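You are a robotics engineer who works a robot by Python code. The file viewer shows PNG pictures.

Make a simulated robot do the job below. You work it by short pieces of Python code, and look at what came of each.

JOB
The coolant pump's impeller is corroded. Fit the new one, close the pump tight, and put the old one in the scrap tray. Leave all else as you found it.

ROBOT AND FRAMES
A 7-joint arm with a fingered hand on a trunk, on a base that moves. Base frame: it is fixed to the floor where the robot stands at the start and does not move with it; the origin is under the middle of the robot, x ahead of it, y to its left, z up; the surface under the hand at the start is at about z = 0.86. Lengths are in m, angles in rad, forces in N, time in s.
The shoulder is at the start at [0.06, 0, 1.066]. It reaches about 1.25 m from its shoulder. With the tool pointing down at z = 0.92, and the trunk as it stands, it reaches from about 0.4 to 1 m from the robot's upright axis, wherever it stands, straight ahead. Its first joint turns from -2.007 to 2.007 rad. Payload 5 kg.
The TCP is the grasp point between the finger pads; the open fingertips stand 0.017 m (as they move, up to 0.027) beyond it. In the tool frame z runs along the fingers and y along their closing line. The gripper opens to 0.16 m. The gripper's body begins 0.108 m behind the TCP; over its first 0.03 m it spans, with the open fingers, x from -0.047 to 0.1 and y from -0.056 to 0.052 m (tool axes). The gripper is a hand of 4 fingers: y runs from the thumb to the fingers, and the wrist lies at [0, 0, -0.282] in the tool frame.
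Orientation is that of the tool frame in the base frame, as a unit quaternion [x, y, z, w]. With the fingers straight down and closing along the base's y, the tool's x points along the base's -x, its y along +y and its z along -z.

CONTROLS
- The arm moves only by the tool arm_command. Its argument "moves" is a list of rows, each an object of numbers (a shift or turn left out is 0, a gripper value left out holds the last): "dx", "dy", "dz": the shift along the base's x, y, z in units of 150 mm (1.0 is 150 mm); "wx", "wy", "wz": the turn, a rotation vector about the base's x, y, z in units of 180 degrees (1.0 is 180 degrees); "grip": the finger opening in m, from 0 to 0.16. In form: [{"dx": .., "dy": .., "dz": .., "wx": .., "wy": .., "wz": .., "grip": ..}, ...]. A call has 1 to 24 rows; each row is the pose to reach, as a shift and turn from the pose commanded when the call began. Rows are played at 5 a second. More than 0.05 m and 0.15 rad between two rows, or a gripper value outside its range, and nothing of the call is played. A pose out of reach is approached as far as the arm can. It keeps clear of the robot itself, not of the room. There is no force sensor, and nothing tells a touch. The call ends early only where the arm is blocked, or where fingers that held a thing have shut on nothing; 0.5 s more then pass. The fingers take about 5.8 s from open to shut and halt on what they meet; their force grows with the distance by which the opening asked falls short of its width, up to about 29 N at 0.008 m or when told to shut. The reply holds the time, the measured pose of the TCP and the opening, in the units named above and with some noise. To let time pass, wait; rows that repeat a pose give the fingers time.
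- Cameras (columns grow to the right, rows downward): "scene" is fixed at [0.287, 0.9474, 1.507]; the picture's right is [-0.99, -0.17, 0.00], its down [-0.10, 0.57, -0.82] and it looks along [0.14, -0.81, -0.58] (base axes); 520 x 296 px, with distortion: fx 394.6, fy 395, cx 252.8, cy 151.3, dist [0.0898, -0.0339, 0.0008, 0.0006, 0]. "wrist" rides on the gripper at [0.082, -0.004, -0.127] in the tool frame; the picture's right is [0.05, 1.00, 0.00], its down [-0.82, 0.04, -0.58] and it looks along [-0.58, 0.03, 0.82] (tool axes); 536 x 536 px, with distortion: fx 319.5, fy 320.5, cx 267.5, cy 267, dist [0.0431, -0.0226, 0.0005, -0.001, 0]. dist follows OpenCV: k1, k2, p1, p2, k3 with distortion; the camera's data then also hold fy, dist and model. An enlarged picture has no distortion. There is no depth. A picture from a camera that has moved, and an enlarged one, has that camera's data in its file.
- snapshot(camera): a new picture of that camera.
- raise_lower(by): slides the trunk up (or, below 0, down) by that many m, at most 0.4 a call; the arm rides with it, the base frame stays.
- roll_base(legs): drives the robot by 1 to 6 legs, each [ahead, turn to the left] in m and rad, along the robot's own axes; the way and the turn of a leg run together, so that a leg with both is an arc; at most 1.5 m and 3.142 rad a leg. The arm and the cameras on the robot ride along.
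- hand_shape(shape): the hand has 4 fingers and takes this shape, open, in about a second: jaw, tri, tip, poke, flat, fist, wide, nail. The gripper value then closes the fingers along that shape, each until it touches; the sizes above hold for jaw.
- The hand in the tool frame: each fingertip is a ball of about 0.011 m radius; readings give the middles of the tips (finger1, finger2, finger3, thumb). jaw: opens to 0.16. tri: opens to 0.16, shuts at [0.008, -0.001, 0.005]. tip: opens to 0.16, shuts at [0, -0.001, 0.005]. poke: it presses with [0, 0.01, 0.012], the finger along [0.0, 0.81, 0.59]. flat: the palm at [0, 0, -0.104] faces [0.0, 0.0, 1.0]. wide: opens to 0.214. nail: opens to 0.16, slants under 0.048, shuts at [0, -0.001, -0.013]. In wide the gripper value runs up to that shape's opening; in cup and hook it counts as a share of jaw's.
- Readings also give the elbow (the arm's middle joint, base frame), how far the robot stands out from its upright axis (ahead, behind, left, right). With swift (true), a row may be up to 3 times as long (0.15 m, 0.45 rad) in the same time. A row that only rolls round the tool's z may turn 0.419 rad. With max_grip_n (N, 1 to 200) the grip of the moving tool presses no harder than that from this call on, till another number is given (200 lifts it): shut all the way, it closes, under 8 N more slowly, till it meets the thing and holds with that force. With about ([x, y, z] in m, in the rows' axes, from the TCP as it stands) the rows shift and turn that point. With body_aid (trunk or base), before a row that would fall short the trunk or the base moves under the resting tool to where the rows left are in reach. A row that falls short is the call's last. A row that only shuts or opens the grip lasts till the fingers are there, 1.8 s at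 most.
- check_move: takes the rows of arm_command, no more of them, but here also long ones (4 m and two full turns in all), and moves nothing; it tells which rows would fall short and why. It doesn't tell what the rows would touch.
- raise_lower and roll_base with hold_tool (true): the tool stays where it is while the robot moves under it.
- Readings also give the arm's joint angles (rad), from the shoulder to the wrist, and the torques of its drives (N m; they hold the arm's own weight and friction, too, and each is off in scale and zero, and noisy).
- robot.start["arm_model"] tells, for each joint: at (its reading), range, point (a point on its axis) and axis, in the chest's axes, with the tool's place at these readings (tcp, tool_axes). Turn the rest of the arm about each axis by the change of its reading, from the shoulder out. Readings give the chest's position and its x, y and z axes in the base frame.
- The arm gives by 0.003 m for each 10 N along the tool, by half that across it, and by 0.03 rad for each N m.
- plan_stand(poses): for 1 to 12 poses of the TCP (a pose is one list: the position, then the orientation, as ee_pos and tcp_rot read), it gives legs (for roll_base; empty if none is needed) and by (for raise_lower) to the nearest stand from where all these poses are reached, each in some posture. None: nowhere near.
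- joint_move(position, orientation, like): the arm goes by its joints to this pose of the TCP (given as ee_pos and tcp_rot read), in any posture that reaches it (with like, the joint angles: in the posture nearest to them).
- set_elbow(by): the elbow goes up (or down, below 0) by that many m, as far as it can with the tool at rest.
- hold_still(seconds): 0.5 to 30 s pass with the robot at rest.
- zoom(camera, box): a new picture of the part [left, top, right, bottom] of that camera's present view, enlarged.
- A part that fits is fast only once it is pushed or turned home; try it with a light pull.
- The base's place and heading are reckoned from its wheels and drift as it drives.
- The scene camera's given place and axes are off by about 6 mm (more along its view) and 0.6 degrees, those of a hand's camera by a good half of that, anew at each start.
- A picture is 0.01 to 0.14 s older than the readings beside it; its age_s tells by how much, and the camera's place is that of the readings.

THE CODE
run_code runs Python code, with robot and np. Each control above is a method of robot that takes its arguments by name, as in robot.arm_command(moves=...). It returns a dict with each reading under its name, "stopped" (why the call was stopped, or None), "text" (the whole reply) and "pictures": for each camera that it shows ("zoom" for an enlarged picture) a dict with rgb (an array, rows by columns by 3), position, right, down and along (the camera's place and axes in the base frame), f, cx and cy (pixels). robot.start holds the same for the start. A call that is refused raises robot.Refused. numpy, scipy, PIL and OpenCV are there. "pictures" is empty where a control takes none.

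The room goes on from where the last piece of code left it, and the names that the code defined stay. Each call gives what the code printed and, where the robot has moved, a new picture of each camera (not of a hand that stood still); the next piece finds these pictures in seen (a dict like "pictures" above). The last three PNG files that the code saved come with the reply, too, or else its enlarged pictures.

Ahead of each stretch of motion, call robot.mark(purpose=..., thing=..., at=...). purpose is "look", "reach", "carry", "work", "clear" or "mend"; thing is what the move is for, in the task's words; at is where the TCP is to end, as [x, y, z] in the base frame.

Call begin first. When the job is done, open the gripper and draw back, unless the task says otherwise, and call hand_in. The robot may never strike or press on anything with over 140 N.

Request:
begin()

```text
The code runs in /workdir/runs/start0.
time: 0.0
ee_pos: [0.462, 0.4408, 1.0634]
tcp_rot: [0.0, 1.0, 0.0, -0.001]
opening: 0.1596
shape: jaw
fingertips: [[0.0297, 0.09, 0.0069], [-0.0006, 0.0897, 0.0064], [-0.0303, 0.0898, 0.0073], [0.0007, -0.0918, 0.0032]]
joint angles: [-0.466, 0.293, 0.442, 1.819, -0.143, 1.061, -0.611]
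joint torques: [-1.41, -21.87, 0.98, -21.27, -0.69, 0.3, 0.09]
elbow: [0.2124, 0.0982, 1.5338]
trunk travel left (down, up): [-0.421, 0.569]
robot x, y, heading: [0.0015, 0.0002, -0.002]
stands out: [0.526, 0.31, 0.544, 0.35]
chest position: [0.0003, 0.0001, 1.0653]
chest axes: [[1.0, 0.0, -0.0001], [0.0, 1.0, -0.0002], [0.0001, 0.0002, 1.0]]
at 0 s; pictures: scene, wrist
```

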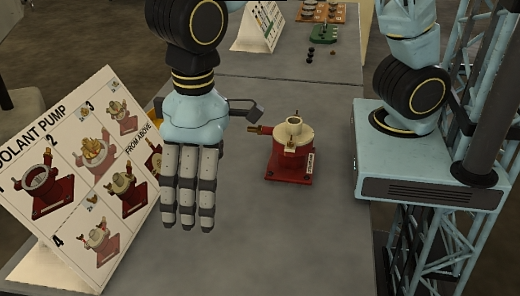

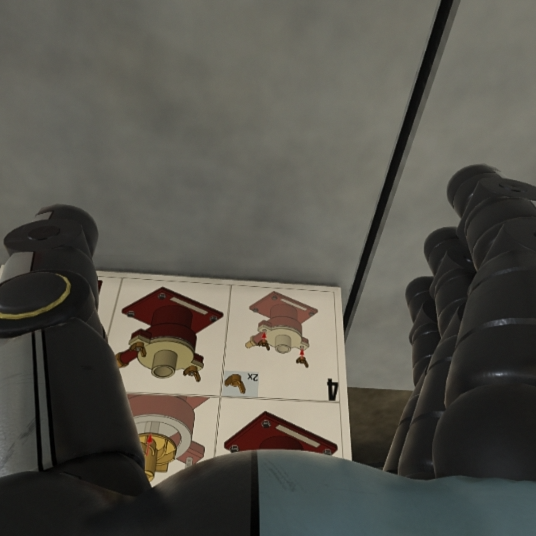

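```python
from PIL import Image
import json
def save(p,name,s=1):
    im=Image.fromarray(p['rgb'])
    if s!=1: im=im.resize((int(im.width*s),int(im.height*s)),Image.LANCZOS)
    im.save(name)
print({k:v for k,v in robot.start.items() if k not in('pictures','text')})
r=robot.zoom(camera='scene',box=[0,55,180,296]); z=r['pictures']['zoom']; print(z['rgb'].shape,{k:v for k,v in z.items() if k!='rgb'}); save(z,'a.png')
r=robot.zoom(camera='scene',box=[240,100,330,190]); zp=r['pictures']['zoom']; save(zp,'b.png')
r=robot.zoom(camera='wrist',box=[90,260,360,490]); z=r['pictures']['zoom']; save(z,'c.png')
```

```text
{'stopped': None, 'time': 0.0, 'ee_pos': [0.462, 0.4408, 1.0634], 'tcp_rot': [0.0, 1.0, 0.0, -0.001], 'opening': 0.1596, 'shape': 'jaw', 'fingertips': [[0.0297, 0.09, 0.0069], [-0.0006, 0.0897, 0.0064], [-0.0303, 0.0898, 0.0073], [0.0007, -0.0918, 0.0032]], 'joint angles': [-0.466, 0.293, 0.442, 1.819, -0.143, 1.061, -0.611], 'joint torques': [-1.41, -21.87, 0.98, -21.27, -0.69, 0.3, 0.09], 'elbow': [0.2124, 0.0982, 1.5338], 'trunk travel left (down, up)': [-0.421, 0.569], 'robot x, y, heading': [0.0015, 0.0002, -0.002], 'stands out': [0.526, 0.31, 0.544, 0.35], 'chest position': [0.0003, 0.0001, 1.0653], 'chest axes': [[1.0, 0.0, -0.0001], [0.0, 1.0, -0.0002], [0.0001, 0.0002, 1.0]], 'arm_model': {'at': [-0.4653, 0.29356, 0.44227, 1.81881, -0.14242, 1.06046, -0.60999], 'range': [[-1.95477, 1.95477], [-0.31416, 2.70526], [-2.56563, 2.56563], [0.03491, 2.56563], [-2.86234, 2.86234], [-2.00713, 2.00713], [-3.00197, 3.00197]], 'point': [[0.0599, -0.0002, -0.0999], [0.0599, -0.0002, 0.0001], [0.0987, 0.0192, 0.1434], [0.2141, 0.0978, 0.4667], [0.3048, 0.2169, 0.432], [0.4615, 0.441, 0.279], [0.4615, 0.441, 0.209]], 'axis': [[0.0001, 0.0002, -1.0], [-0.4487, 0.8937, 0.0002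], [0.2585, 0.1296, 0.9573], [-0.7716, 0.6239, 0.1239], [0.4999, 0.7153, -0.4883], [-0.8196, 0.5729, 0.0001], [0.0001, 0.0003, -1.0]], 'slides': [False, False, False, False, False, False, False], 'tcp': [0.4615, 0.4411, -0.0028], 'tool_axes': [[-1.0, 0.0, -0.0001], [0.0, 1.0, 0.0003], [0.0001, 0.0003, -1.0]]}}
(295, 520, 3) {'position': array([0.287 , 0.9474, 1.507 ]), 'right': array([-0.9856, -0.1688,  0.    ]), 'down': array([-0.0974,  0.5685, -0.8169]), 'along': array([ 0.1379, -0.8052, -0.5768]), 'f': 489.6, 'cx': 326.3, 'cy': 118.4, 'age_s': 0.016}
at 0 s; pictures: a.png, b.png, c.png
```

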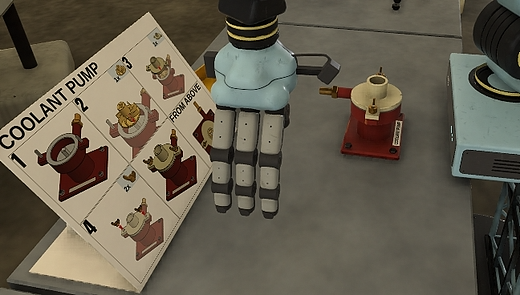

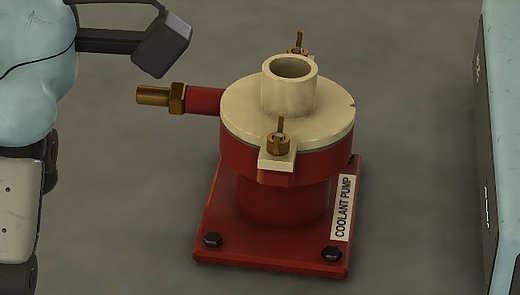

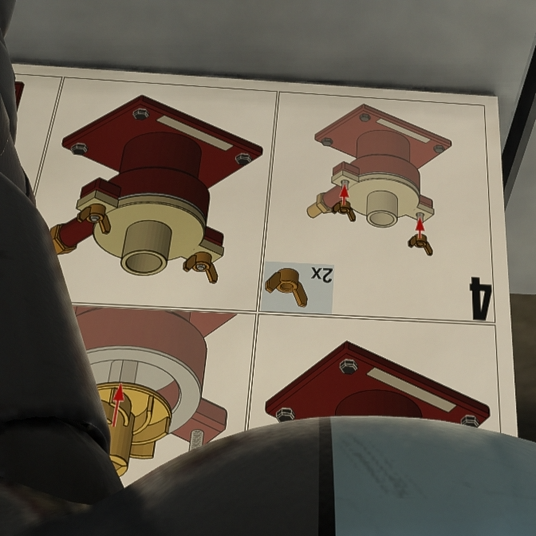

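```python
def Z(cam,box,name=None,s=2):
    r=robot.zoom(camera=cam,box=list(box)); z=r['pictures']['zoom']
    if name: save(z,name,s)
    return z
z=Z('scene',[60,70,170,170],'a.png')
z=Z('scene',[0,140,110,225],'b.png')
z=Z('scene',[90,130,180,210],'c.png')
```

```text
at 0 s; pictures: a.png, b.png, c.png
```

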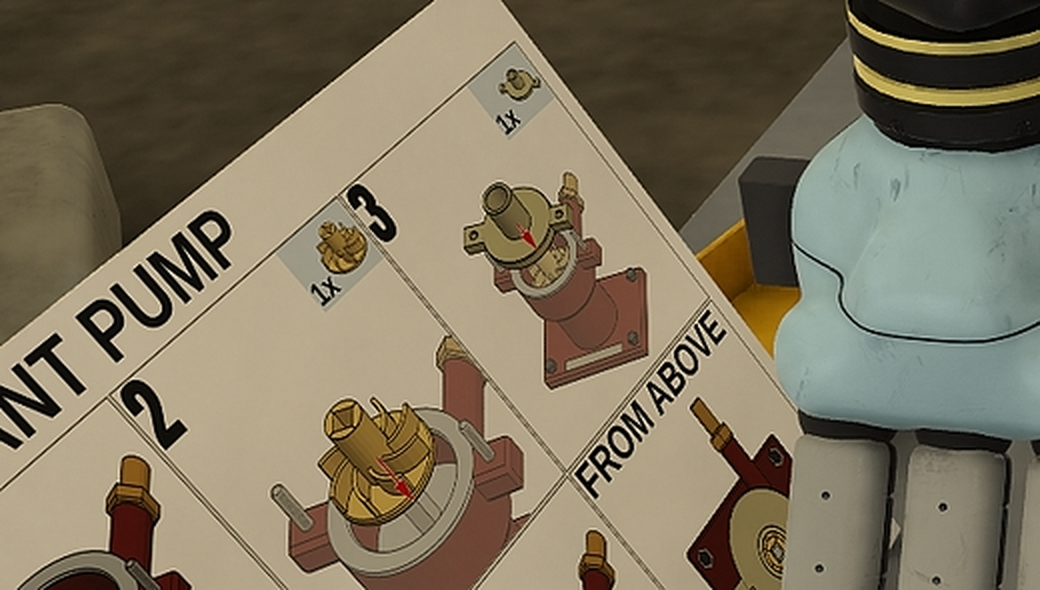

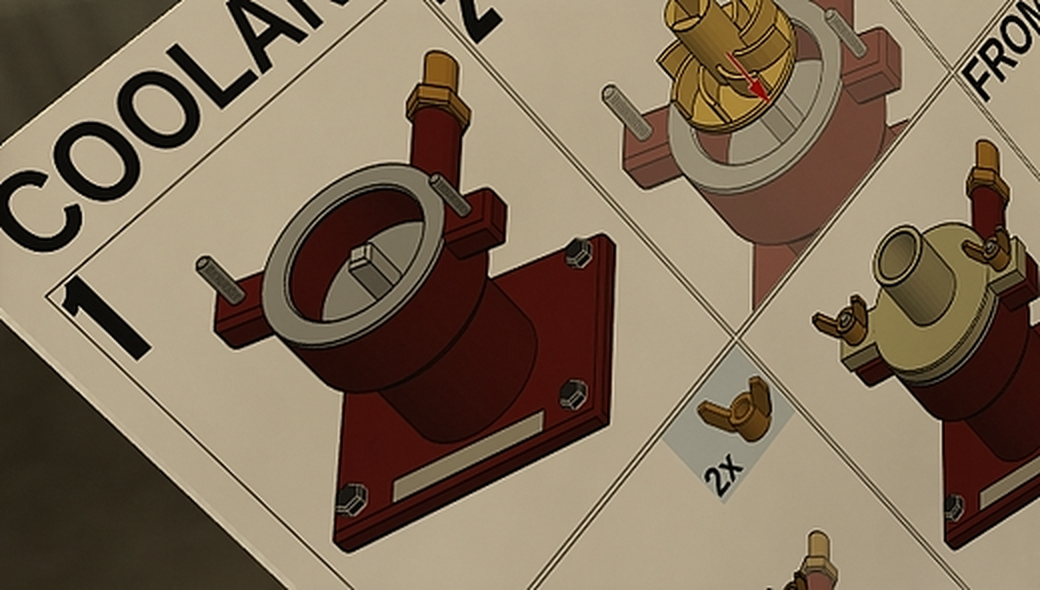

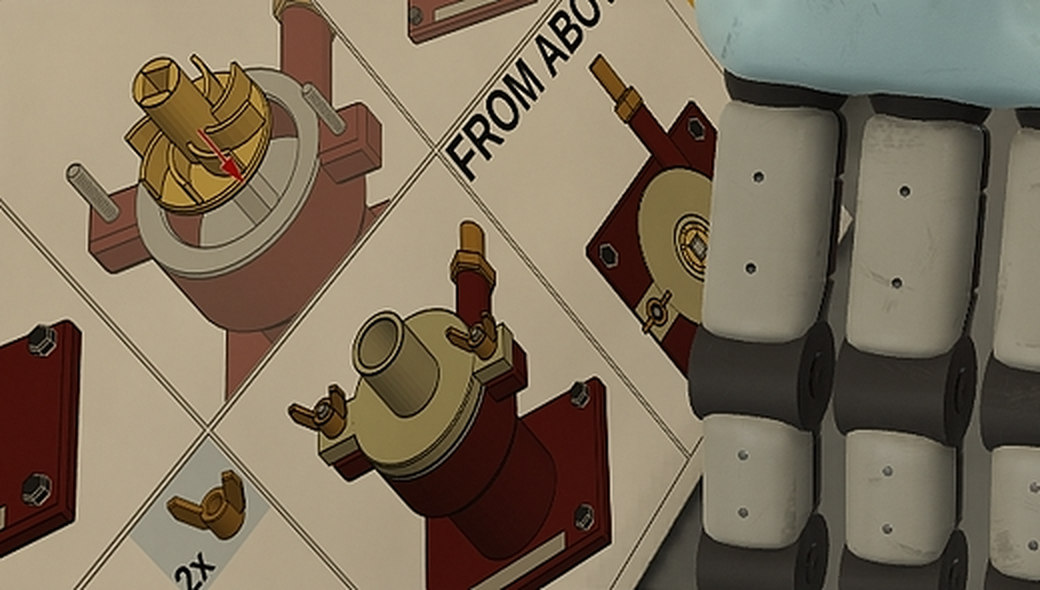

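```python
z=Z('scene',[210,0,380,90],'a.png')
z=Z('scene',[130,70,250,150],'b.png')
save(robot.start['pictures']['scene'],'c.png',2.5)
```

```text
at 0 s; pictures: a.png, b.png, c.png
```

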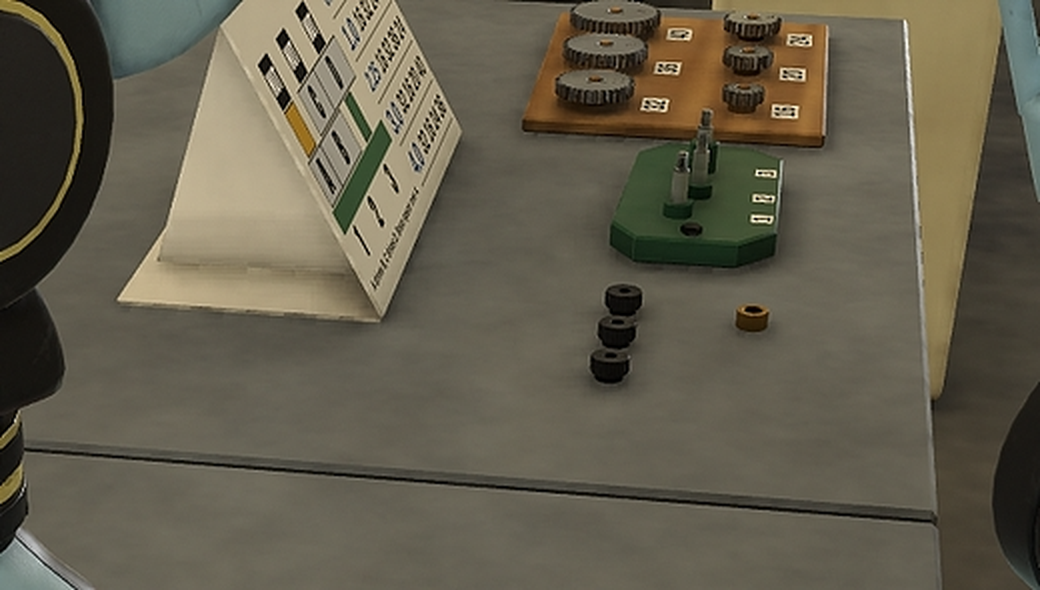

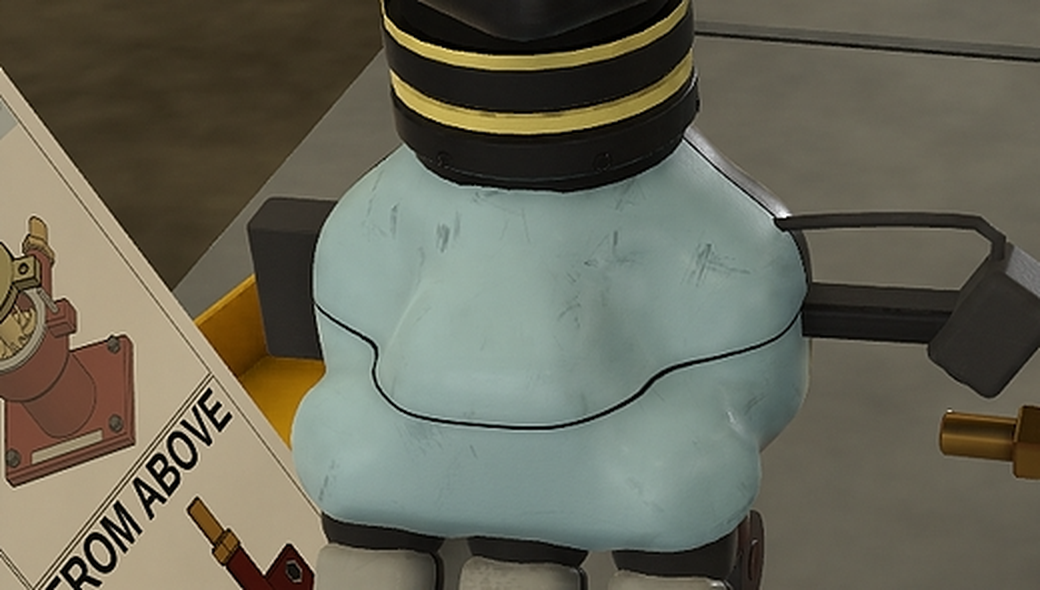

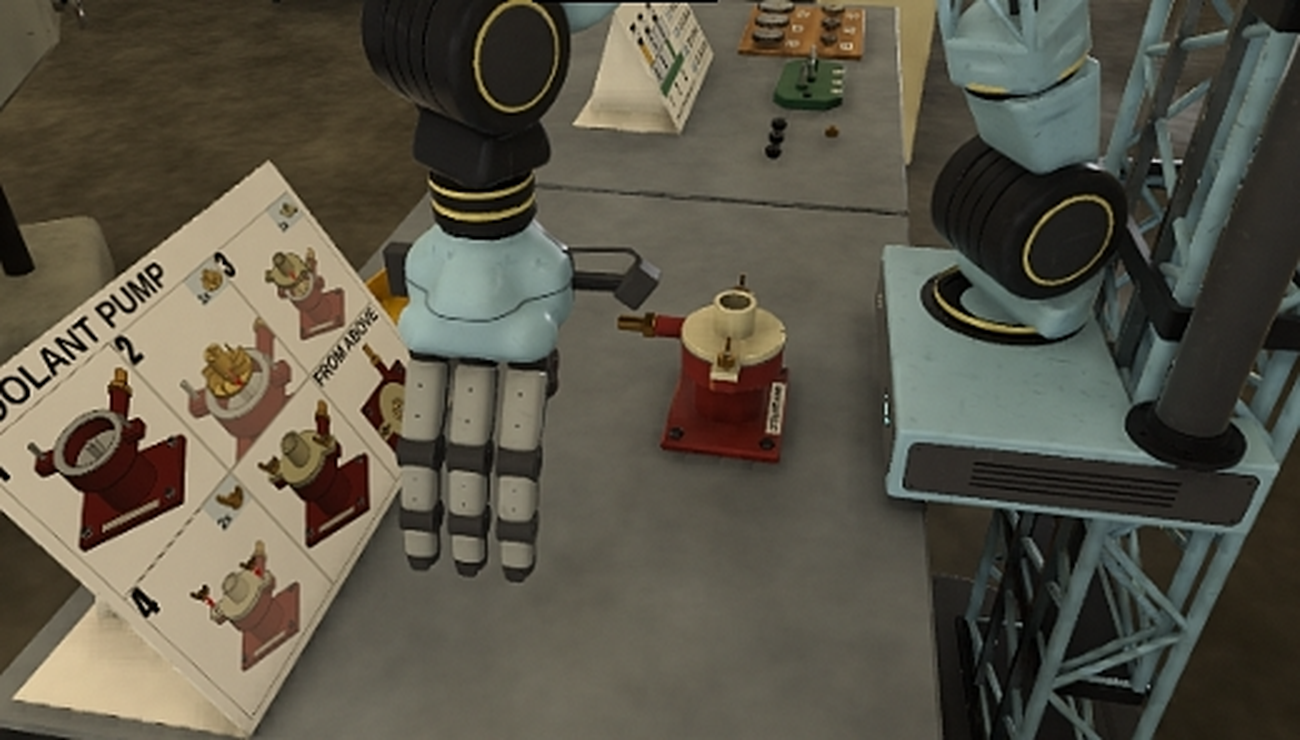

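```python
import cv2
from scipy.spatial.transform import Rotation as Rot
np.set_printoptions(precision=4,suppress=True,linewidth=150)
def ray(p,u,v):
    f=p['f']; fy=p.get('fy',f)
    if p.get('dist') is not None:
        K=np.array([[f,0,p['cx']],[0,fy,p['cy']],[0,0,1.]])
        x,y=cv2.undistortPoints(np.array([[[u,v]]],float),K,np.array(p['dist'],float))[0,0]
    else: x,y=(u-p['cx'])/f,(v-p['cy'])/fy
    d=x*np.array(p['right'])+y*np.array(p['down'])+np.array(p['along'])
    return np.array(p['position'],float),d/np.linalg.norm(d)
def onz(p,u,v,z):
    o,d=ray(p,u,v); return o+d*(z-o[2])/d[2]
def proj(p,P):
    P=np.atleast_2d(P).astype(float)-np.array(p['position'])
    A=np.array([p['right'],p['down'],p['along']],float)
    c=P@np.linalg.inv(A); f=p['f']; fy=p.get('fy',f)
    if p.get('dist') is not None:
        K=np.array([[f,0,p['cx']],[0,fy,p['cy']],[0,0,1.]])
        return cv2.projectPoints(c,np.zeros(3),np.zeros(3),K,np.array(p['dist'],float))[0][:,0]
    return np.c_[f*c[:,0]/c[:,2]+p['cx'],fy*c[:,1]/c[:,2]+p['cy']]
def tri(obs):
    A=np.zeros((3,3));b=np.zeros(3);R=[]
    for p,u,v in obs:
        o,d=ray(p,u,v);M=np.eye(3)-np.outer(d,d);A+=M;b+=M@o;R.append((o,M))
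    X=np.linalg.solve(A,b); return X,[float(np.linalg.norm(M@(X-o))) for o,M in R]
S0=robot.start['pictures']['scene']
print({k:v for k,v in S0.items() if k!='rgb'})
print({k:v for k,v in robot.start['pictures']['wrist'].items() if k!='rgb'})
zp=Z('scene',[245,105,330,190],'a.png')
zp2=Z('scene',[250,108,336,157],'b.png')
print({k:v for k,v in zp.items() if k!='rgb'});print({k:v for k,v in zp2.items() if k!='rgb'})
for n,(u,v) in dict(baseL=(661,452),baseR=(780,463),card1=(250,737),card0=(12,697),tableedge=(943,730),tableedge2=(907,213),seam=(540,187),farcorner=(425,203),edge=(80,593),tray=(390,300)).items():
    print(n,onz(S0,u/2.5,v/2.5,0.86))
```

```text
{'position': array([0.287 , 0.9474, 1.507 ]), 'right': array([-0.9856, -0.1688,  0.    ]), 'down': array([-0.0974,  0.5685, -0.8169]), 'along': array([ 0.1379, -0.8052, -0.5768]), 'f': 394.6, 'cx': 252.8, 'cy': 151.3, 'fy': 395.0, 'dist': array([ 0.0898, -0.0339,  0.0008,  0.0006,  0.    ]), 'model': 'radial', 'age_s': 0.016}
{'position': array([0.3792, 0.4385, 1.19  ]), 'right': array([-0.0519,  0.9987, -0.001 ]), 'down': array([0.8151, 0.043 , 0.5777]), 'along': array([ 0.577 ,  0.0292, -0.8162]), 'f': 319.5, 'cx': 267.5, 'cy': 267.0, 'fy': 320.5, 'dist': array([ 0.0431, -0.0226,  0.0005, -0.001 ,  0.    ]), 'model': 'radial', 'age_s': 0.021}
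{'position': array([0.287 , 0.9474, 1.507 ]), 'right': array([-0.9856, -0.1688,  0.    ]), 'down': array([-0.0974,  0.5685, -0.8169]), 'along': array([ 0.1379, -0.8052, -0.5768]), 'f': 1373.7, 'cx': 139.7, 'cy': 160.7, 'age_s': 0.016}
{'position': array([0.287 , 0.9474, 1.507 ]), 'right': array([-0.9856, -0.1688,  0.    ]), 'down': array([-0.0974,  0.5685, -0.8169]), 'along': array([ 0.1379, -0.8052, -0.5768]), 'f': 2384.5, 'cx': 17.8, 'cy': 260.9, 'age_s': 0.016}
baseL [0.3902 0.1685 0.86  ]
baseR [0.2691 0.1652 0.86  ]
card1 [0.6429 0.545  0.86  ]
card0 [0.8369 0.5386 0.86  ]
tableedge [0.1362 0.4531 0.86  ]
tableedge2 [ 0.1137 -0.4399  0.86  ]
seam [ 0.6703 -0.4407  0.86  ]
farcorner [ 0.8264 -0.3541  0.86  ]
edge [0.8521 0.4357 0.86  ]
tray [ 0.7746 -0.074   0.86  ]
at 0 s; pictures: a.png, b.png
```

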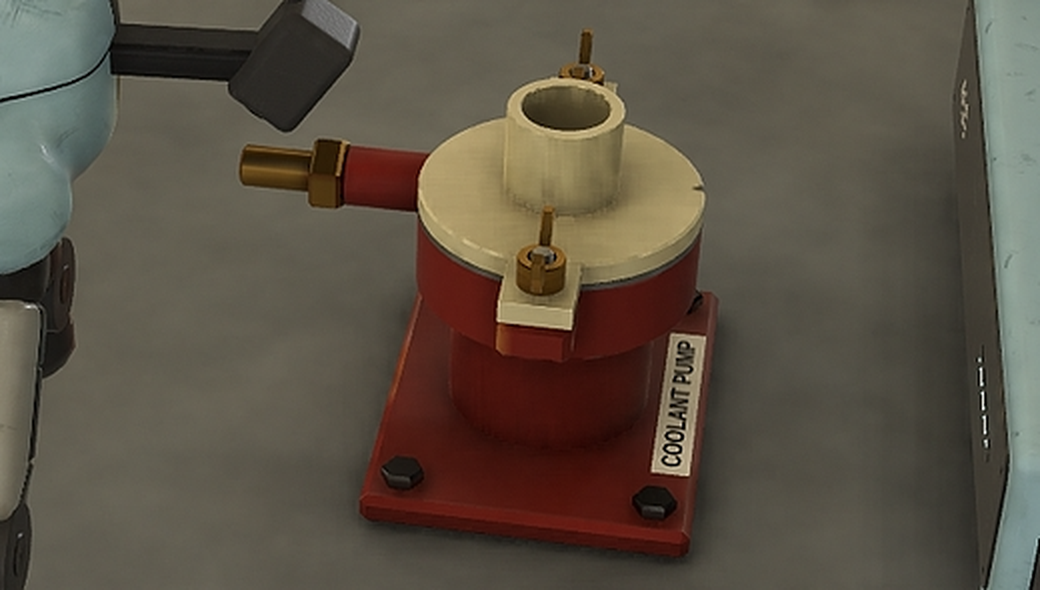

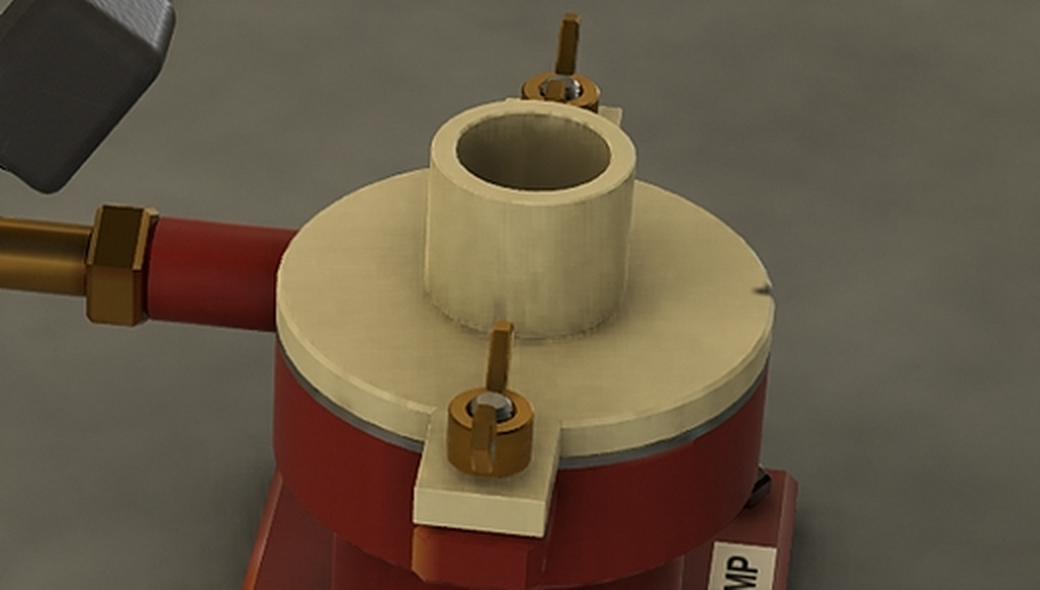

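```python
for n,(u,v,zz) in dict(FLb=(361,518,.86),FRb=(688,556,.86),FLt=(362,497,.872),FRt=(689,535,.872),BRt=(717,294,.872),b1=(402,468,.878),b2=(655,498,.878)).items():
    print(n,onz(zp,u/2,v/2,zz))
for zz in (.95,.96,.97,.98,.99,1.0,1.01,1.02):
    print(zz,'covL',onz(zp2,277/2,285/2,zz),'covR',onz(zp2,774/2,305/2,zz),'tube',onz(zp2,533/2,152/2,zz),'n1',onz(zp2,491/2,406/2,zz),'n2',onz(zp2,561/2,87/2,zz))
qd=[0,1,0,0]
def yawq(a): return list((Rot.from_euler('z',a)*Rot.from_quat(qd)).as_quat())
for P in ([.33,.16,.99],[.33,.02,.99],[.33,.09,.95],[.33,.09,1.1],[.75,-.05,.9]):
    print(P,robot.plan_stand(poses=[P+yawq(a) for a in (0,1.5,-1.5,3.1)])['text'])
```

```text
FLb [0.3905 0.1636 0.86  ]
FRb [0.27   0.1651 0.86  ]
FLt [0.39   0.1661 0.872 ]
FRt [0.2705 0.1678 0.872 ]
BRt [0.2668 0.0119 0.872 ]
b1 [0.377  0.1541 0.878 ]
b2 [0.2839 0.1561 0.878 ]
0.95 covL [0.3834 0.0728 0.95  ] covR [0.2764 0.0627 0.95  ] tube [0.3333 0.007  0.95  ] n1 [0.3332 0.1122 0.95  ] n2 [ 0.3294 -0.0235  0.95  ]
0.96 covL [0.3817 0.0885 0.96  ] covR [0.2766 0.0786 0.96  ] tube [0.3324 0.0239 0.96  ] n1 [0.3323 0.1272 0.96  ] n2 [ 0.3286 -0.0061  0.96  ]
0.97 covL [0.38   0.1042 0.97  ] covR [0.2768 0.0945 0.97  ] tube [0.3316 0.0408 0.97  ] n1 [0.3315 0.1422 0.97  ] n2 [0.3278 0.0113 0.97  ]
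0.98 covL [0.3782 0.1199 0.98  ] covR [0.277  0.1103 0.98  ] tube [0.3308 0.0576 0.98  ] n1 [0.3307 0.1572 0.98  ] n2 [0.3271 0.0288 0.98  ]
0.99 covL [0.3765 0.1356 0.99  ] covR [0.2772 0.1262 0.99  ] tube [0.33   0.0745 0.99  ] n1 [0.3298 0.1722 0.99  ] n2 [0.3263 0.0462 0.99  ]
1.0 covL [0.3748 0.1513 1.    ] covR [0.2773 0.1421 1.    ] tube [0.3291 0.0914 1.    ] n1 [0.329  0.1872 1.    ] n2 [0.3256 0.0636 1.    ]
1.01 covL [0.3731 0.167  1.01  ] covR [0.2775 0.158  1.01  ] tube [0.3283 0.1083 1.01  ] n1 [0.3282 0.2022 1.01  ] n2 [0.3248 0.081  1.01  ]
1.02 covL [0.3713 0.1827 1.02  ] covR [0.2777 0.1739 1.02  ] tube [0.3275 0.1252 1.02  ] n1 [0.3274 0.2172 1.02  ] n2 [0.324  0.0985 1.02  ]
[0.33, 0.16, 0.99] legs: []
by: 0.0
[0.33, 0.02, 0.99] legs: []
by: -0.1
[0.33, 0.09, 0.95] legs: []
by: -0.1
[0.33, 0.09, 1.1] legs: []
by: 0.0
[0.75, -0.05, 0.9] legs: []
by: 0.0
at 0 s; pictures: scene, wrist
```

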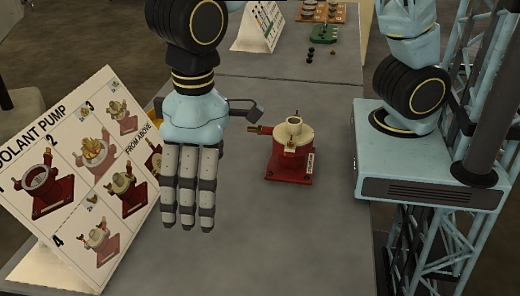

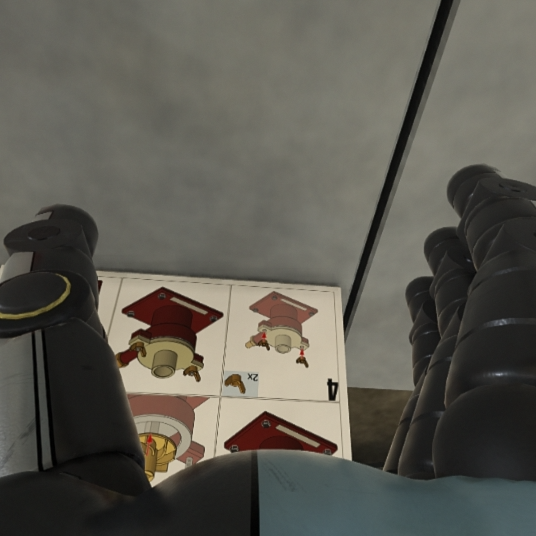

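```python
robot.mark(purpose='reach',thing='coolant pump wing nuts',at=[0.332,0.441,1.063])
r=robot.roll_base(legs=[[-0.13,0]])
print(r['text'])
last=r
```

```text
time: 1.5
ee_pos: [0.3308, 0.4425, 1.0638]
tcp_rot: [-0.001, 1.0, 0.0, -0.001]
opening: 0.1596
shape: jaw
fingertips: [[0.0297, 0.09, 0.0069], [-0.0006, 0.0897, 0.0064], [-0.0303, 0.0898, 0.0073], [0.0007, -0.0918, 0.0032]]
joint angles: [-0.466, 0.293, 0.442, 1.819, -0.143, 1.059, -0.609]
joint torques: [-1.48, -21.1, 1.36, -20.76, -0.82, 0.16, 0.06]
elbow: [0.0835, 0.0979, 1.5312]
trunk travel left (down, up): [-0.421, 0.569]
robot x, y, heading: [-0.1294, -0.0013, 0.006]
stands out: [0.525, 0.31, 0.544, 0.35]
chest position: [-0.1312, -0.0004, 1.0666]
chest axes: [[1.0, 0.0014, 0.0004], [-0.0014, 1.0, -0.0002], [-0.0004, 0.0002, 1.0]]
at 1 s; pictures: scene, wrist
```

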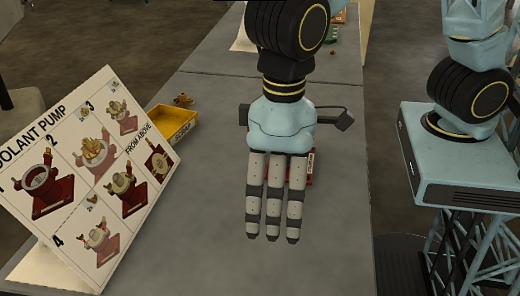

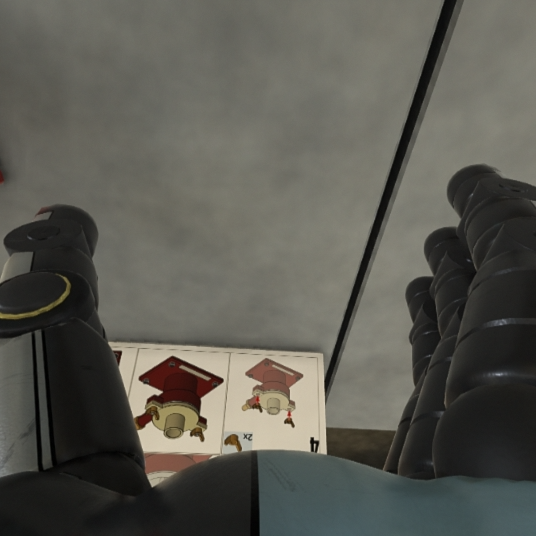

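```python
S1=seen['scene']
zt=Z('scene',[130,88,216,148],'a.png')
zi=Z('scene',[160,86,208,113],'b.png')
zc=Z('scene',[115,130,200,190],'c.png')
print({k:v for k,v in zt.items() if k!='rgb'});print({k:v for k,v in zi.items() if k!='rgb'})
```

```text
{'position': array([0.287 , 0.9474, 1.507 ]), 'right': array([-0.9856, -0.1688,  0.    ]), 'down': array([-0.0974,  0.5685, -0.8169]), 'along': array([ 0.1379, -0.8052, -0.5768]), 'f': 1950.4, 'cx': 651.7, 'cy': 311.7, 'age_s': 0.035}
{'position': array([0.287 , 0.9474, 1.507 ]), 'right': array([-0.9856, -0.1688,  0.    ]), 'down': array([-0.0974,  0.5685, -0.8169]), 'along': array([ 0.1379, -0.8052, -0.5768]), 'f': 4306.1, 'cx': 1007.2, 'cy': 710.1, 'age_s': 0.035}
at 1 s; pictures: a.png, b.png, c.png
```

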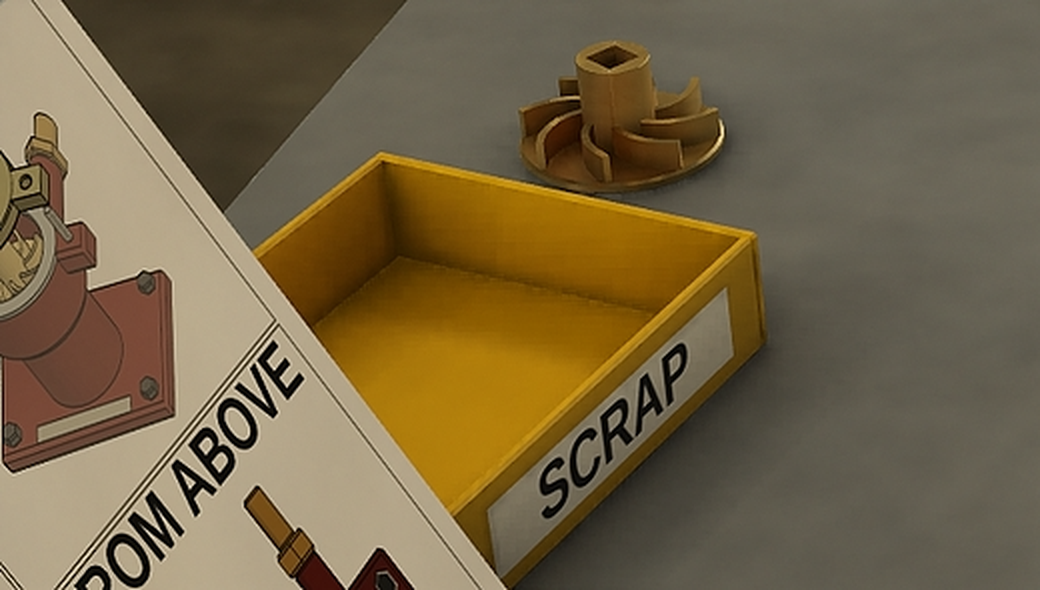

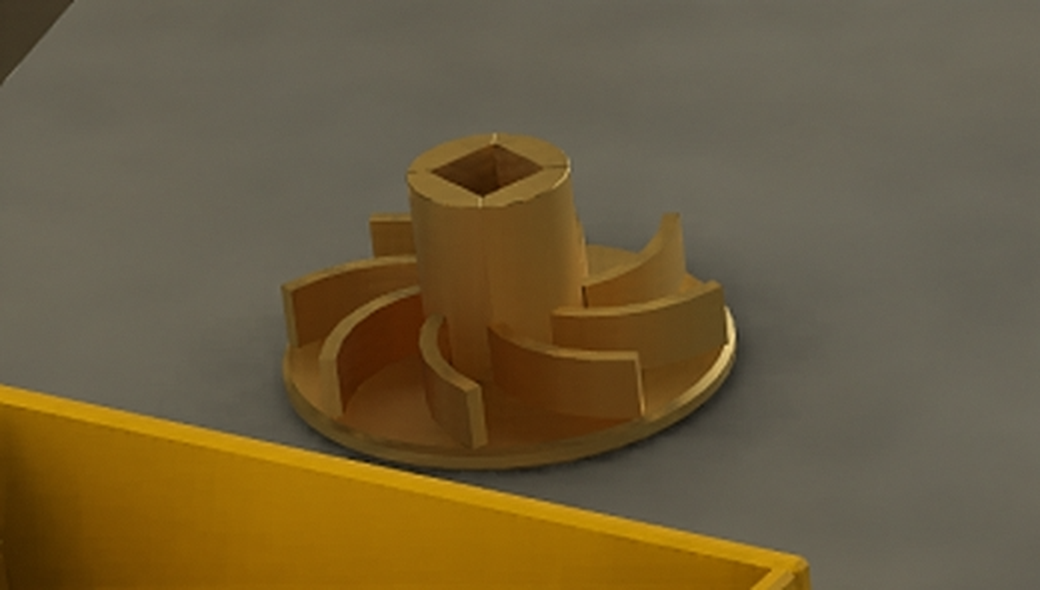

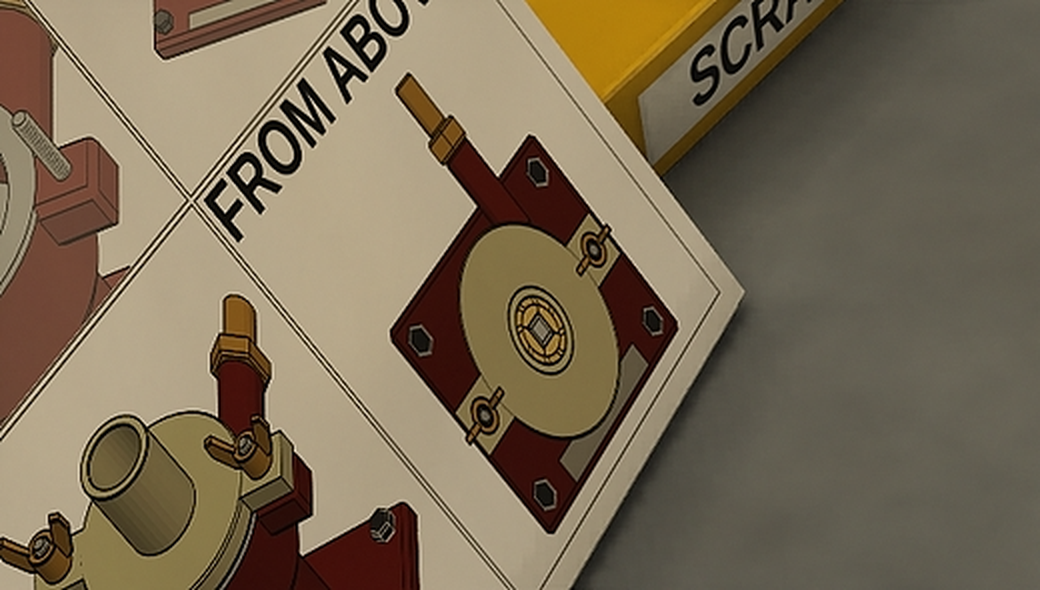

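```python
for n,(u,v,zz) in dict(L=(283,366,.863),R=(737,335,.863),C=(510,350,.863),front=(495,468,.86)).items(): print(n,onz(zi,u/2,v/2,zz))
for zz in (.89,.895,.9,.905):
    print(zz,onz(zi,489/2,170/2,zz),[onz(zi,u/2,v/2,zz)[:2] for u,v in ((431,173),(495,143),(546,167),(481,197))])
for n,(u,v,zz) in dict(c0b=(767,343,.86),c0t=(755,234,.90),c1t=(380,153,.9),fb=(512,588,.86),ft=(450,513,.9)).items(): print(n,onz(zt,u/2,v/2,zz))
print('card corner',onz(zc,745/2,291/2,.86))

state={}
def upd(r):
    global last
    last=r; return r
def Rdown(yaw): return Rot.from_euler('z',yaw)*Rot.from_quat([0,1,0,0])
def yaw_of(q):
    m=Rot.from_quat(q).as_matrix(); return np.arctan2(-m[0,1],m[1,1])
def show(r):
    m=Rot.from_quat(r['tcp_rot']).as_matrix()
    print('t',r['time'],'pos',r['ee_pos'],'yaw %.3f'%yaw_of(r['tcp_rot']),'zax',m[:,2],'open',r['opening'],'stopped',r['stopped'])
    print('  q',r['joint angles'],'tau',r['joint torques'],'chest',r['chest position']); print('  tips',r['fingertips'])
show(last)
def chk(P,yaw):
    d=(np.array(P)-np.array(last['ee_pos']))/.15
    return robot.check_move(moves=[dict(dx=d[0],dy=d[1],dz=d[2],wz=yaw/np.pi)])['text']
print(chk([.33,.155,1.06],1.57));print(chk([.33,.155,1.06],-1.57));print(chk([.33,.02,.98],-1.57));print(chk([.72,-.25,.89],0))
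```

```text
L [ 0.757  -0.1883  0.863 ]
R [ 0.6898 -0.2102  0.863 ]
C [ 0.7235 -0.1994  0.863 ]
front [ 0.716  -0.1675  0.86  ]
0.89 [ 0.7268 -0.2077  0.89  ] [array([ 0.7354, -0.2052]), array([ 0.7287, -0.2168]), array([ 0.7183, -0.2102]), array([ 0.7252, -0.1987])]
0.895 [ 0.7232 -0.1983  0.895 ] [array([ 0.7318, -0.1958]), array([ 0.7252, -0.2073]), array([ 0.7148, -0.2008]), array([ 0.7216, -0.1894])]
0.9 [ 0.7197 -0.189   0.9   ] [array([ 0.7281, -0.1865]), array([ 0.7216, -0.1979]), array([ 0.7113, -0.1914]), array([ 0.7181, -0.1801])]
0.905 [ 0.7161 -0.1796  0.905 ] [array([ 0.7245, -0.1772]), array([ 0.718 , -0.1885]), array([ 0.7078, -0.182 ]), array([ 0.7145, -0.1708])]
c0b [ 0.6372 -0.0802  0.86  ]
c0t [ 0.6378 -0.08    0.9   ]
c1t [ 0.773  -0.1108  0.9   ]
fb [0.6719 0.0655 0.86  ]
ft [0.6776 0.0875 0.9   ]
card corner [0.6303 0.1165 0.86  ]
t 1.5 pos [0.3308, 0.4425, 1.0638] yaw 0.002 zax [-0.002 -0.    -1.   ] open 0.1596 stopped None
  q [-0.466, 0.293, 0.442, 1.819, -0.143, 1.059, -0.609] tau [-1.48, -21.1, 1.36, -20.76, -0.82, 0.16, 0.06] chest [-0.1312, -0.0004, 1.0666]
  tips [[0.0297, 0.09, 0.0069], [-0.0006, 0.0897, 0.0064], [-0.0303, 0.0898, 0.0073], [0.0007, -0.0918, 0.0032]]
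every row is in reach
fingertips at the last pose, as now bent (base frame): [[0.24, 0.124, 1.053], [0.24, 0.154, 1.053], [0.24, 0.184, 1.053], [0.422, 0.154, 1.056]]
every row is in reach
fingertips at the last pose, as now bent (base frame): [[0.42, 0.184, 1.053], [0.42, 0.154, 1.053], [0.42, 0.124, 1.053], [0.238, 0.154, 1.056]]
every row is in reach
fingertips at the last pose, as now bent (base frame): [[0.42, 0.049, 0.973], [0.42, 0.019, 0.973], [0.42, -0.011, 0.973], [0.238, 0.019, 0.976]]
every row is in reach
fingertips at the last pose, as now bent (base frame): [[0.69, -0.161, 0.883], [0.72, -0.161, 0.883], [0.75, -0.161, 0.883], [0.72, -0.343, 0.886]]
at 1 s; pictures: scene, wrist
```

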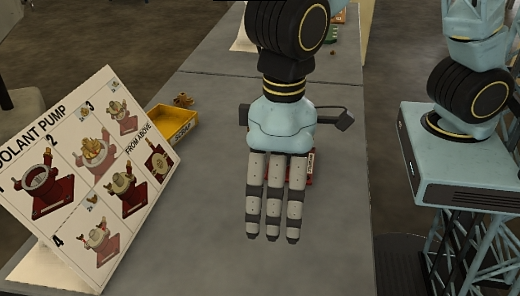

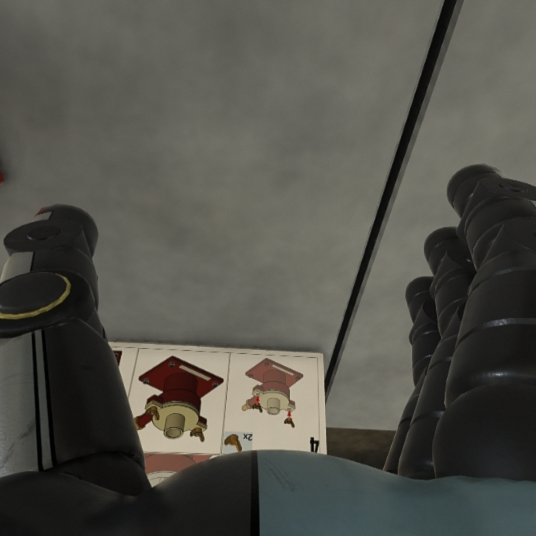

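```python
robot.mark(purpose='reach',thing='near wing nut of the pump',at=[0.33,0.155,1.04])
r=upd(robot.hand_shape(shape='tip')); print(r['text'])
for i in range(3):
    r=robot.snapshot(camera='wrist'); print(r.keys(), r.get('ee_pos'), r['pictures']['wrist']['position'])
z=Z('scene',[190,130,360,260],'a.png')
```

```text
time: 2.4
ee_pos: [0.3301, 0.4423, 1.0629]
tcp_rot: [-0.001, 1.0, 0.0, -0.001]
opening: 0.1596
shape: tip
fingertips: [[0.0301, 0.124, -0.0137], [-0.0006, 0.0897, 0.0064], [-0.0299, 0.124, -0.0142], [-0.0005, -0.0933, 0.0039]]
joint angles: [-0.466, 0.293, 0.442, 1.819, -0.141, 1.059, -0.611]
joint torques: [-2.01, -21.95, 1.21, -21.16, -0.74, 0.17, 0.06]
elbow: [0.0835, 0.0979, 1.5312]
trunk travel left (down, up): [-0.421, 0.569]
robot x, y, heading: [-0.1289, -0.0013, 0.006]
stands out: [0.526, 0.31, 0.581, 0.35]
chest position: [-0.1293, -0.0002, 1.0661]
chest axes: [[1.0, 0.0012, -0.0001], [-0.0012, 1.0, -0.0002], [0.0001, 0.0002, 1.0]]
dict_keys(['stopped', 'text', 'taken', 'pictures']) None [0.2491 0.4398 1.1904]
dict_keys(['stopped', 'text', 'taken', 'pictures']) None [0.2491 0.4398 1.1904]
dict_keys(['stopped', 'text', 'taken', 'pictures']) None [0.2491 0.4398 1.1904]
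at 2 s; pictures: scene, wrist, a.png
```

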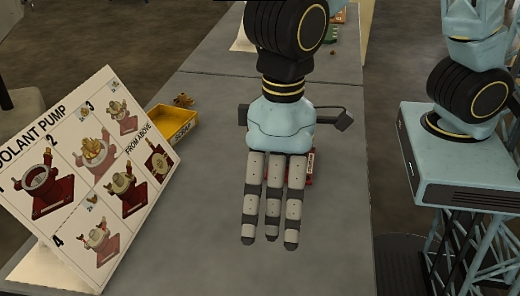

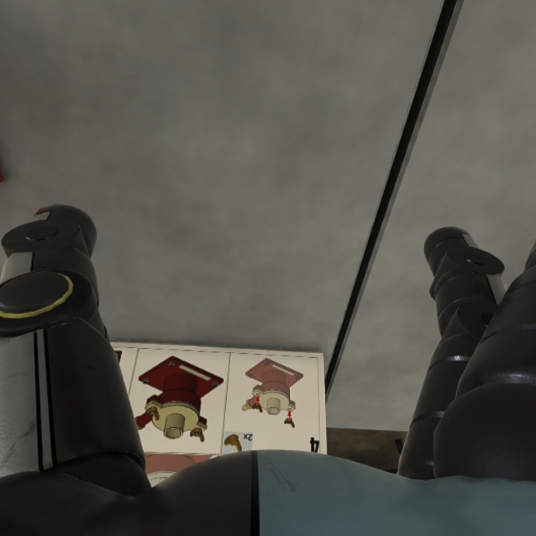

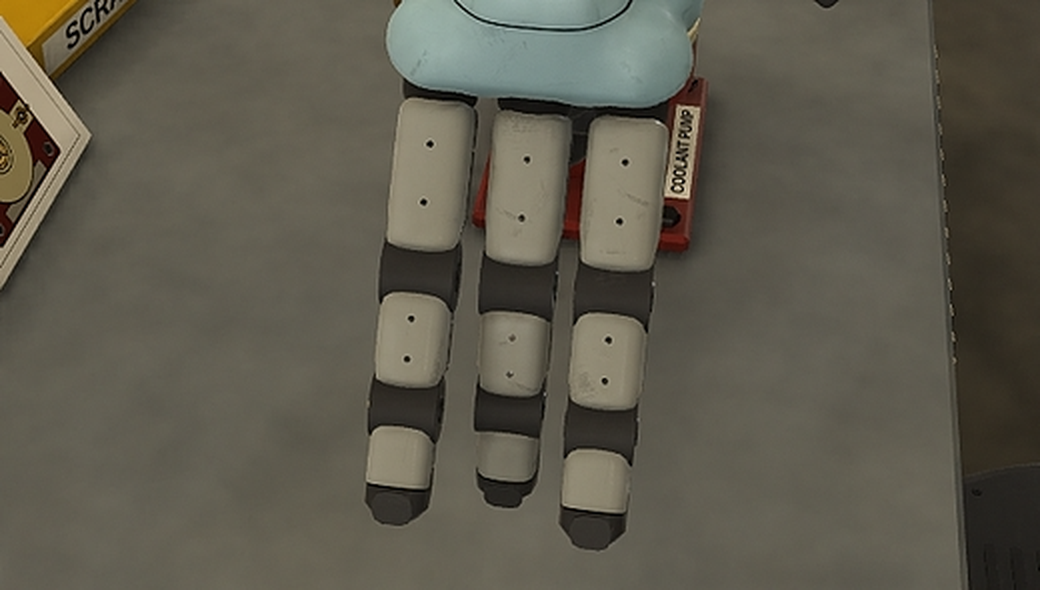

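```python
cmd=dict(P=np.array([0.3306,0.4423,1.0634]),yaw=0.0015,grip=0.16)
log=[]
def play(poses,**kw):
    """poses: list of (P,yaw,grip) absolute"""
    r=None
    for i in range(0,len(poses),24):
        ch=poses[i:i+24]; rows=[]
        for P,y,g in ch:
            d=(np.array(P)-cmd['P'])/.15
            w=y-cmd['yaw']
            row=dict(dx=float(d[0]),dy=float(d[1]),dz=float(d[2]),wz=float(w/np.pi))
            if g is not None: row['grip']=float(g)
            rows.append(row)
        r=upd(robot.arm_command(moves=rows,**kw))
        cmd['P']=np.array(ch[-1][0],float); cmd['yaw']=ch[-1][1]
        gs=[g for _,_,g in ch if g is not None]
        if gs: cmd['grip']=gs[-1]
        log.append((cmd['P'].copy(),cmd['yaw'],cmd['grip'],{k:v for k,v in r.items() if k!='pictures'}))
        if r['stopped']:
            print('STOPPED',r['text']); break
    return r
def path(wps,grip=None,step=0.04,turn=0.14,blend=0.0,ease=True):
    """wps: list of (P,yaw); yaw None = spread by distance. returns rows"""
    Ps=[cmd['P']]+[np.array(w[0],float) for w in wps]; Ys=[cmd['yaw']]+[w[1] for w in wps]
    Ps=np.array(Ps); L=np.r_[0,np.cumsum(np.linalg.norm(np.diff(Ps,axis=0),axis=1)+1e-9)]
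    k=[i for i,y in enumerate(Ys) if y is not None]
    Ys=np.interp(L,L[k],[Ys[i] for i in k])
    Q=np.c_[Ps,Ys]; pts=[Q[0]]
    for i in range(1,len(Q)-1):
        if blend>0:
            a=min(.5,blend/(L[i]-L[i-1])); b=min(.5,blend/(L[i+1]-L[i]))
            A=Q[i]+(Q[i-1]-Q[i])*a; B=Q[i]+(Q[i+1]-Q[i])*b
            for t in np.linspace(0,1,9): pts.append((1-t)**2*A+2*t*(1-t)*Q[i]+t*t*B)
        else: pts.append(Q[i])
    pts.append(Q[-1]); pts=np.array(pts); D=np.diff(pts,axis=0)
    c=np.r_[0,np.cumsum(np.maximum(np.linalg.norm(D[:,:3],axis=1)/step,np.abs(D[:,3])/turn)+1e-9)]
    T=c[-1]
    if ease and T>1.5:
        n=int(np.ceil(T+1)); w=np.ones(n); w[0]=w[-1]=.5
    else:
        n=max(1,int(np.ceil(T-1e-6))); w=np.ones(n)
    s=np.cumsum(w)/w.sum()*T
    out=[]
    for x in s:
        q=np.array([np.interp(x,c,pts[:,j]) for j in range(4)]); out.append((q[:3],q[3],grip))
    return out
def go(wps,grip=None,step=0.04,turn=0.14,blend=0.0,ease=True,**kw):
    r=play(path(wps,grip,step,turn,blend,ease),**kw); show(r); return r
r=go([([0.33,0.255,1.06],-1.05)],grip=0.045,step=0.025)
W1=robot.snapshot(camera='wrist')['pictures']['wrist']; R1=r
print(r['pictures'].keys())
print(proj(W1,[[.331,.153,.977],[.327,.024,.977],[.329,.089,.999]]))
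save(W1,'a.png',2)
```

```text
t 4.6 pos [0.3318, 0.2532, 1.059] yaw -1.056 zax [ 0.0037  0.0024 -1.    ] open 0.0553 stopped None
  q [-0.328, 0.049, 0.237, 2.115, -0.012, 0.972, 0.058] tau [-0.99, -15.29, 0.4, -21.01, -0.78, 0.26, 0.06] chest [-0.1292, -0.0002, 1.0661]
  tips [[0.0304, 0.1252, -0.0144], [0.0, 0.034, 0.006], [-0.0302, 0.1247, -0.0145], [-0.0002, -0.0459, 0.0041]]
dict_keys([])
[[201.7453 286.5054]
 [142.0076 369.1936]
 [162.7925 350.4924]]
at 5 s; pictures: scene, wrist, a.png
```

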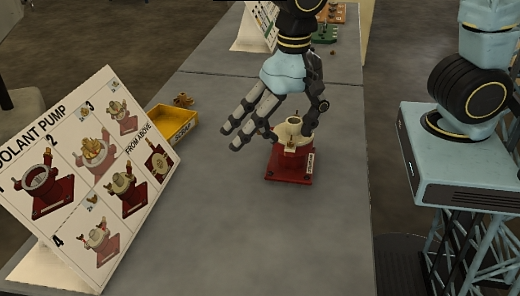

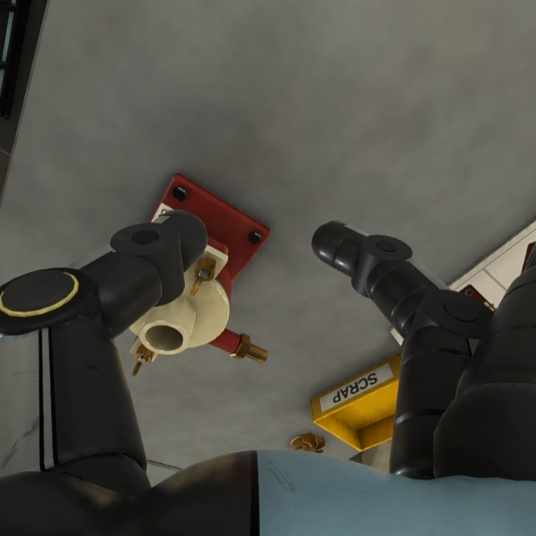

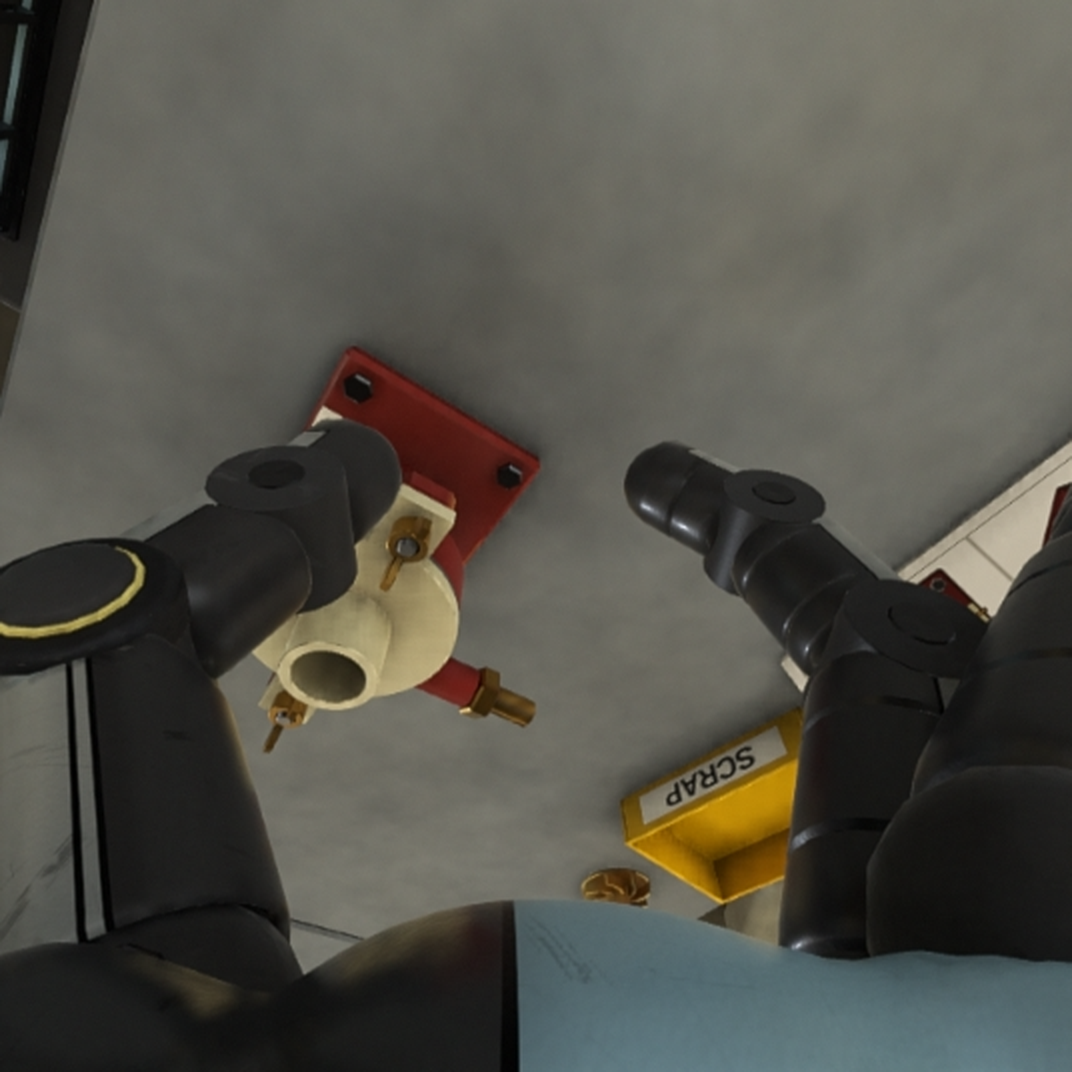

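```python
W1=robot.snapshot(camera='wrist')['pictures']['wrist']
print({k:v for k,v in W1.items() if k!='rgb'})
w1a=Z('wrist',[120,245,255,380],'a.png')
w1b=Z('wrist',[160,165,280,285],'b.png')
s1a=Z('scene',[215,85,335,165],'c.png')
print({k:v for k,v in w1a.items() if k!='rgb'})
```

```text
{'position': array([0.2866, 0.3228, 1.1861]), 'right': array([0.8431, 0.5378, 0.003 ]), 'down': array([ 0.438 , -0.6898,  0.5765]), 'along': array([ 0.3122, -0.4847, -0.8171]), 'f': 319.5, 'cx': 267.5, 'cy': 267.0, 'fy': 320.5, 'dist': array([ 0.0431, -0.0226,  0.0005, -0.001 ,  0.    ]), 'model': 'radial', 'age_s': 0.017}
{'position': array([0.2866, 0.3228, 1.1861]), 'right': array([0.8431, 0.5378, 0.003 ]), 'down': array([ 0.438 , -0.6898,  0.5765]), 'along': array([ 0.3122, -0.4847, -0.8171]), 'f': 1278.8, 'cx': 585.1, 'cy': 87.6, 'age_s': 0.017}
at 5 s; pictures: a.png, b.png, c.png
```

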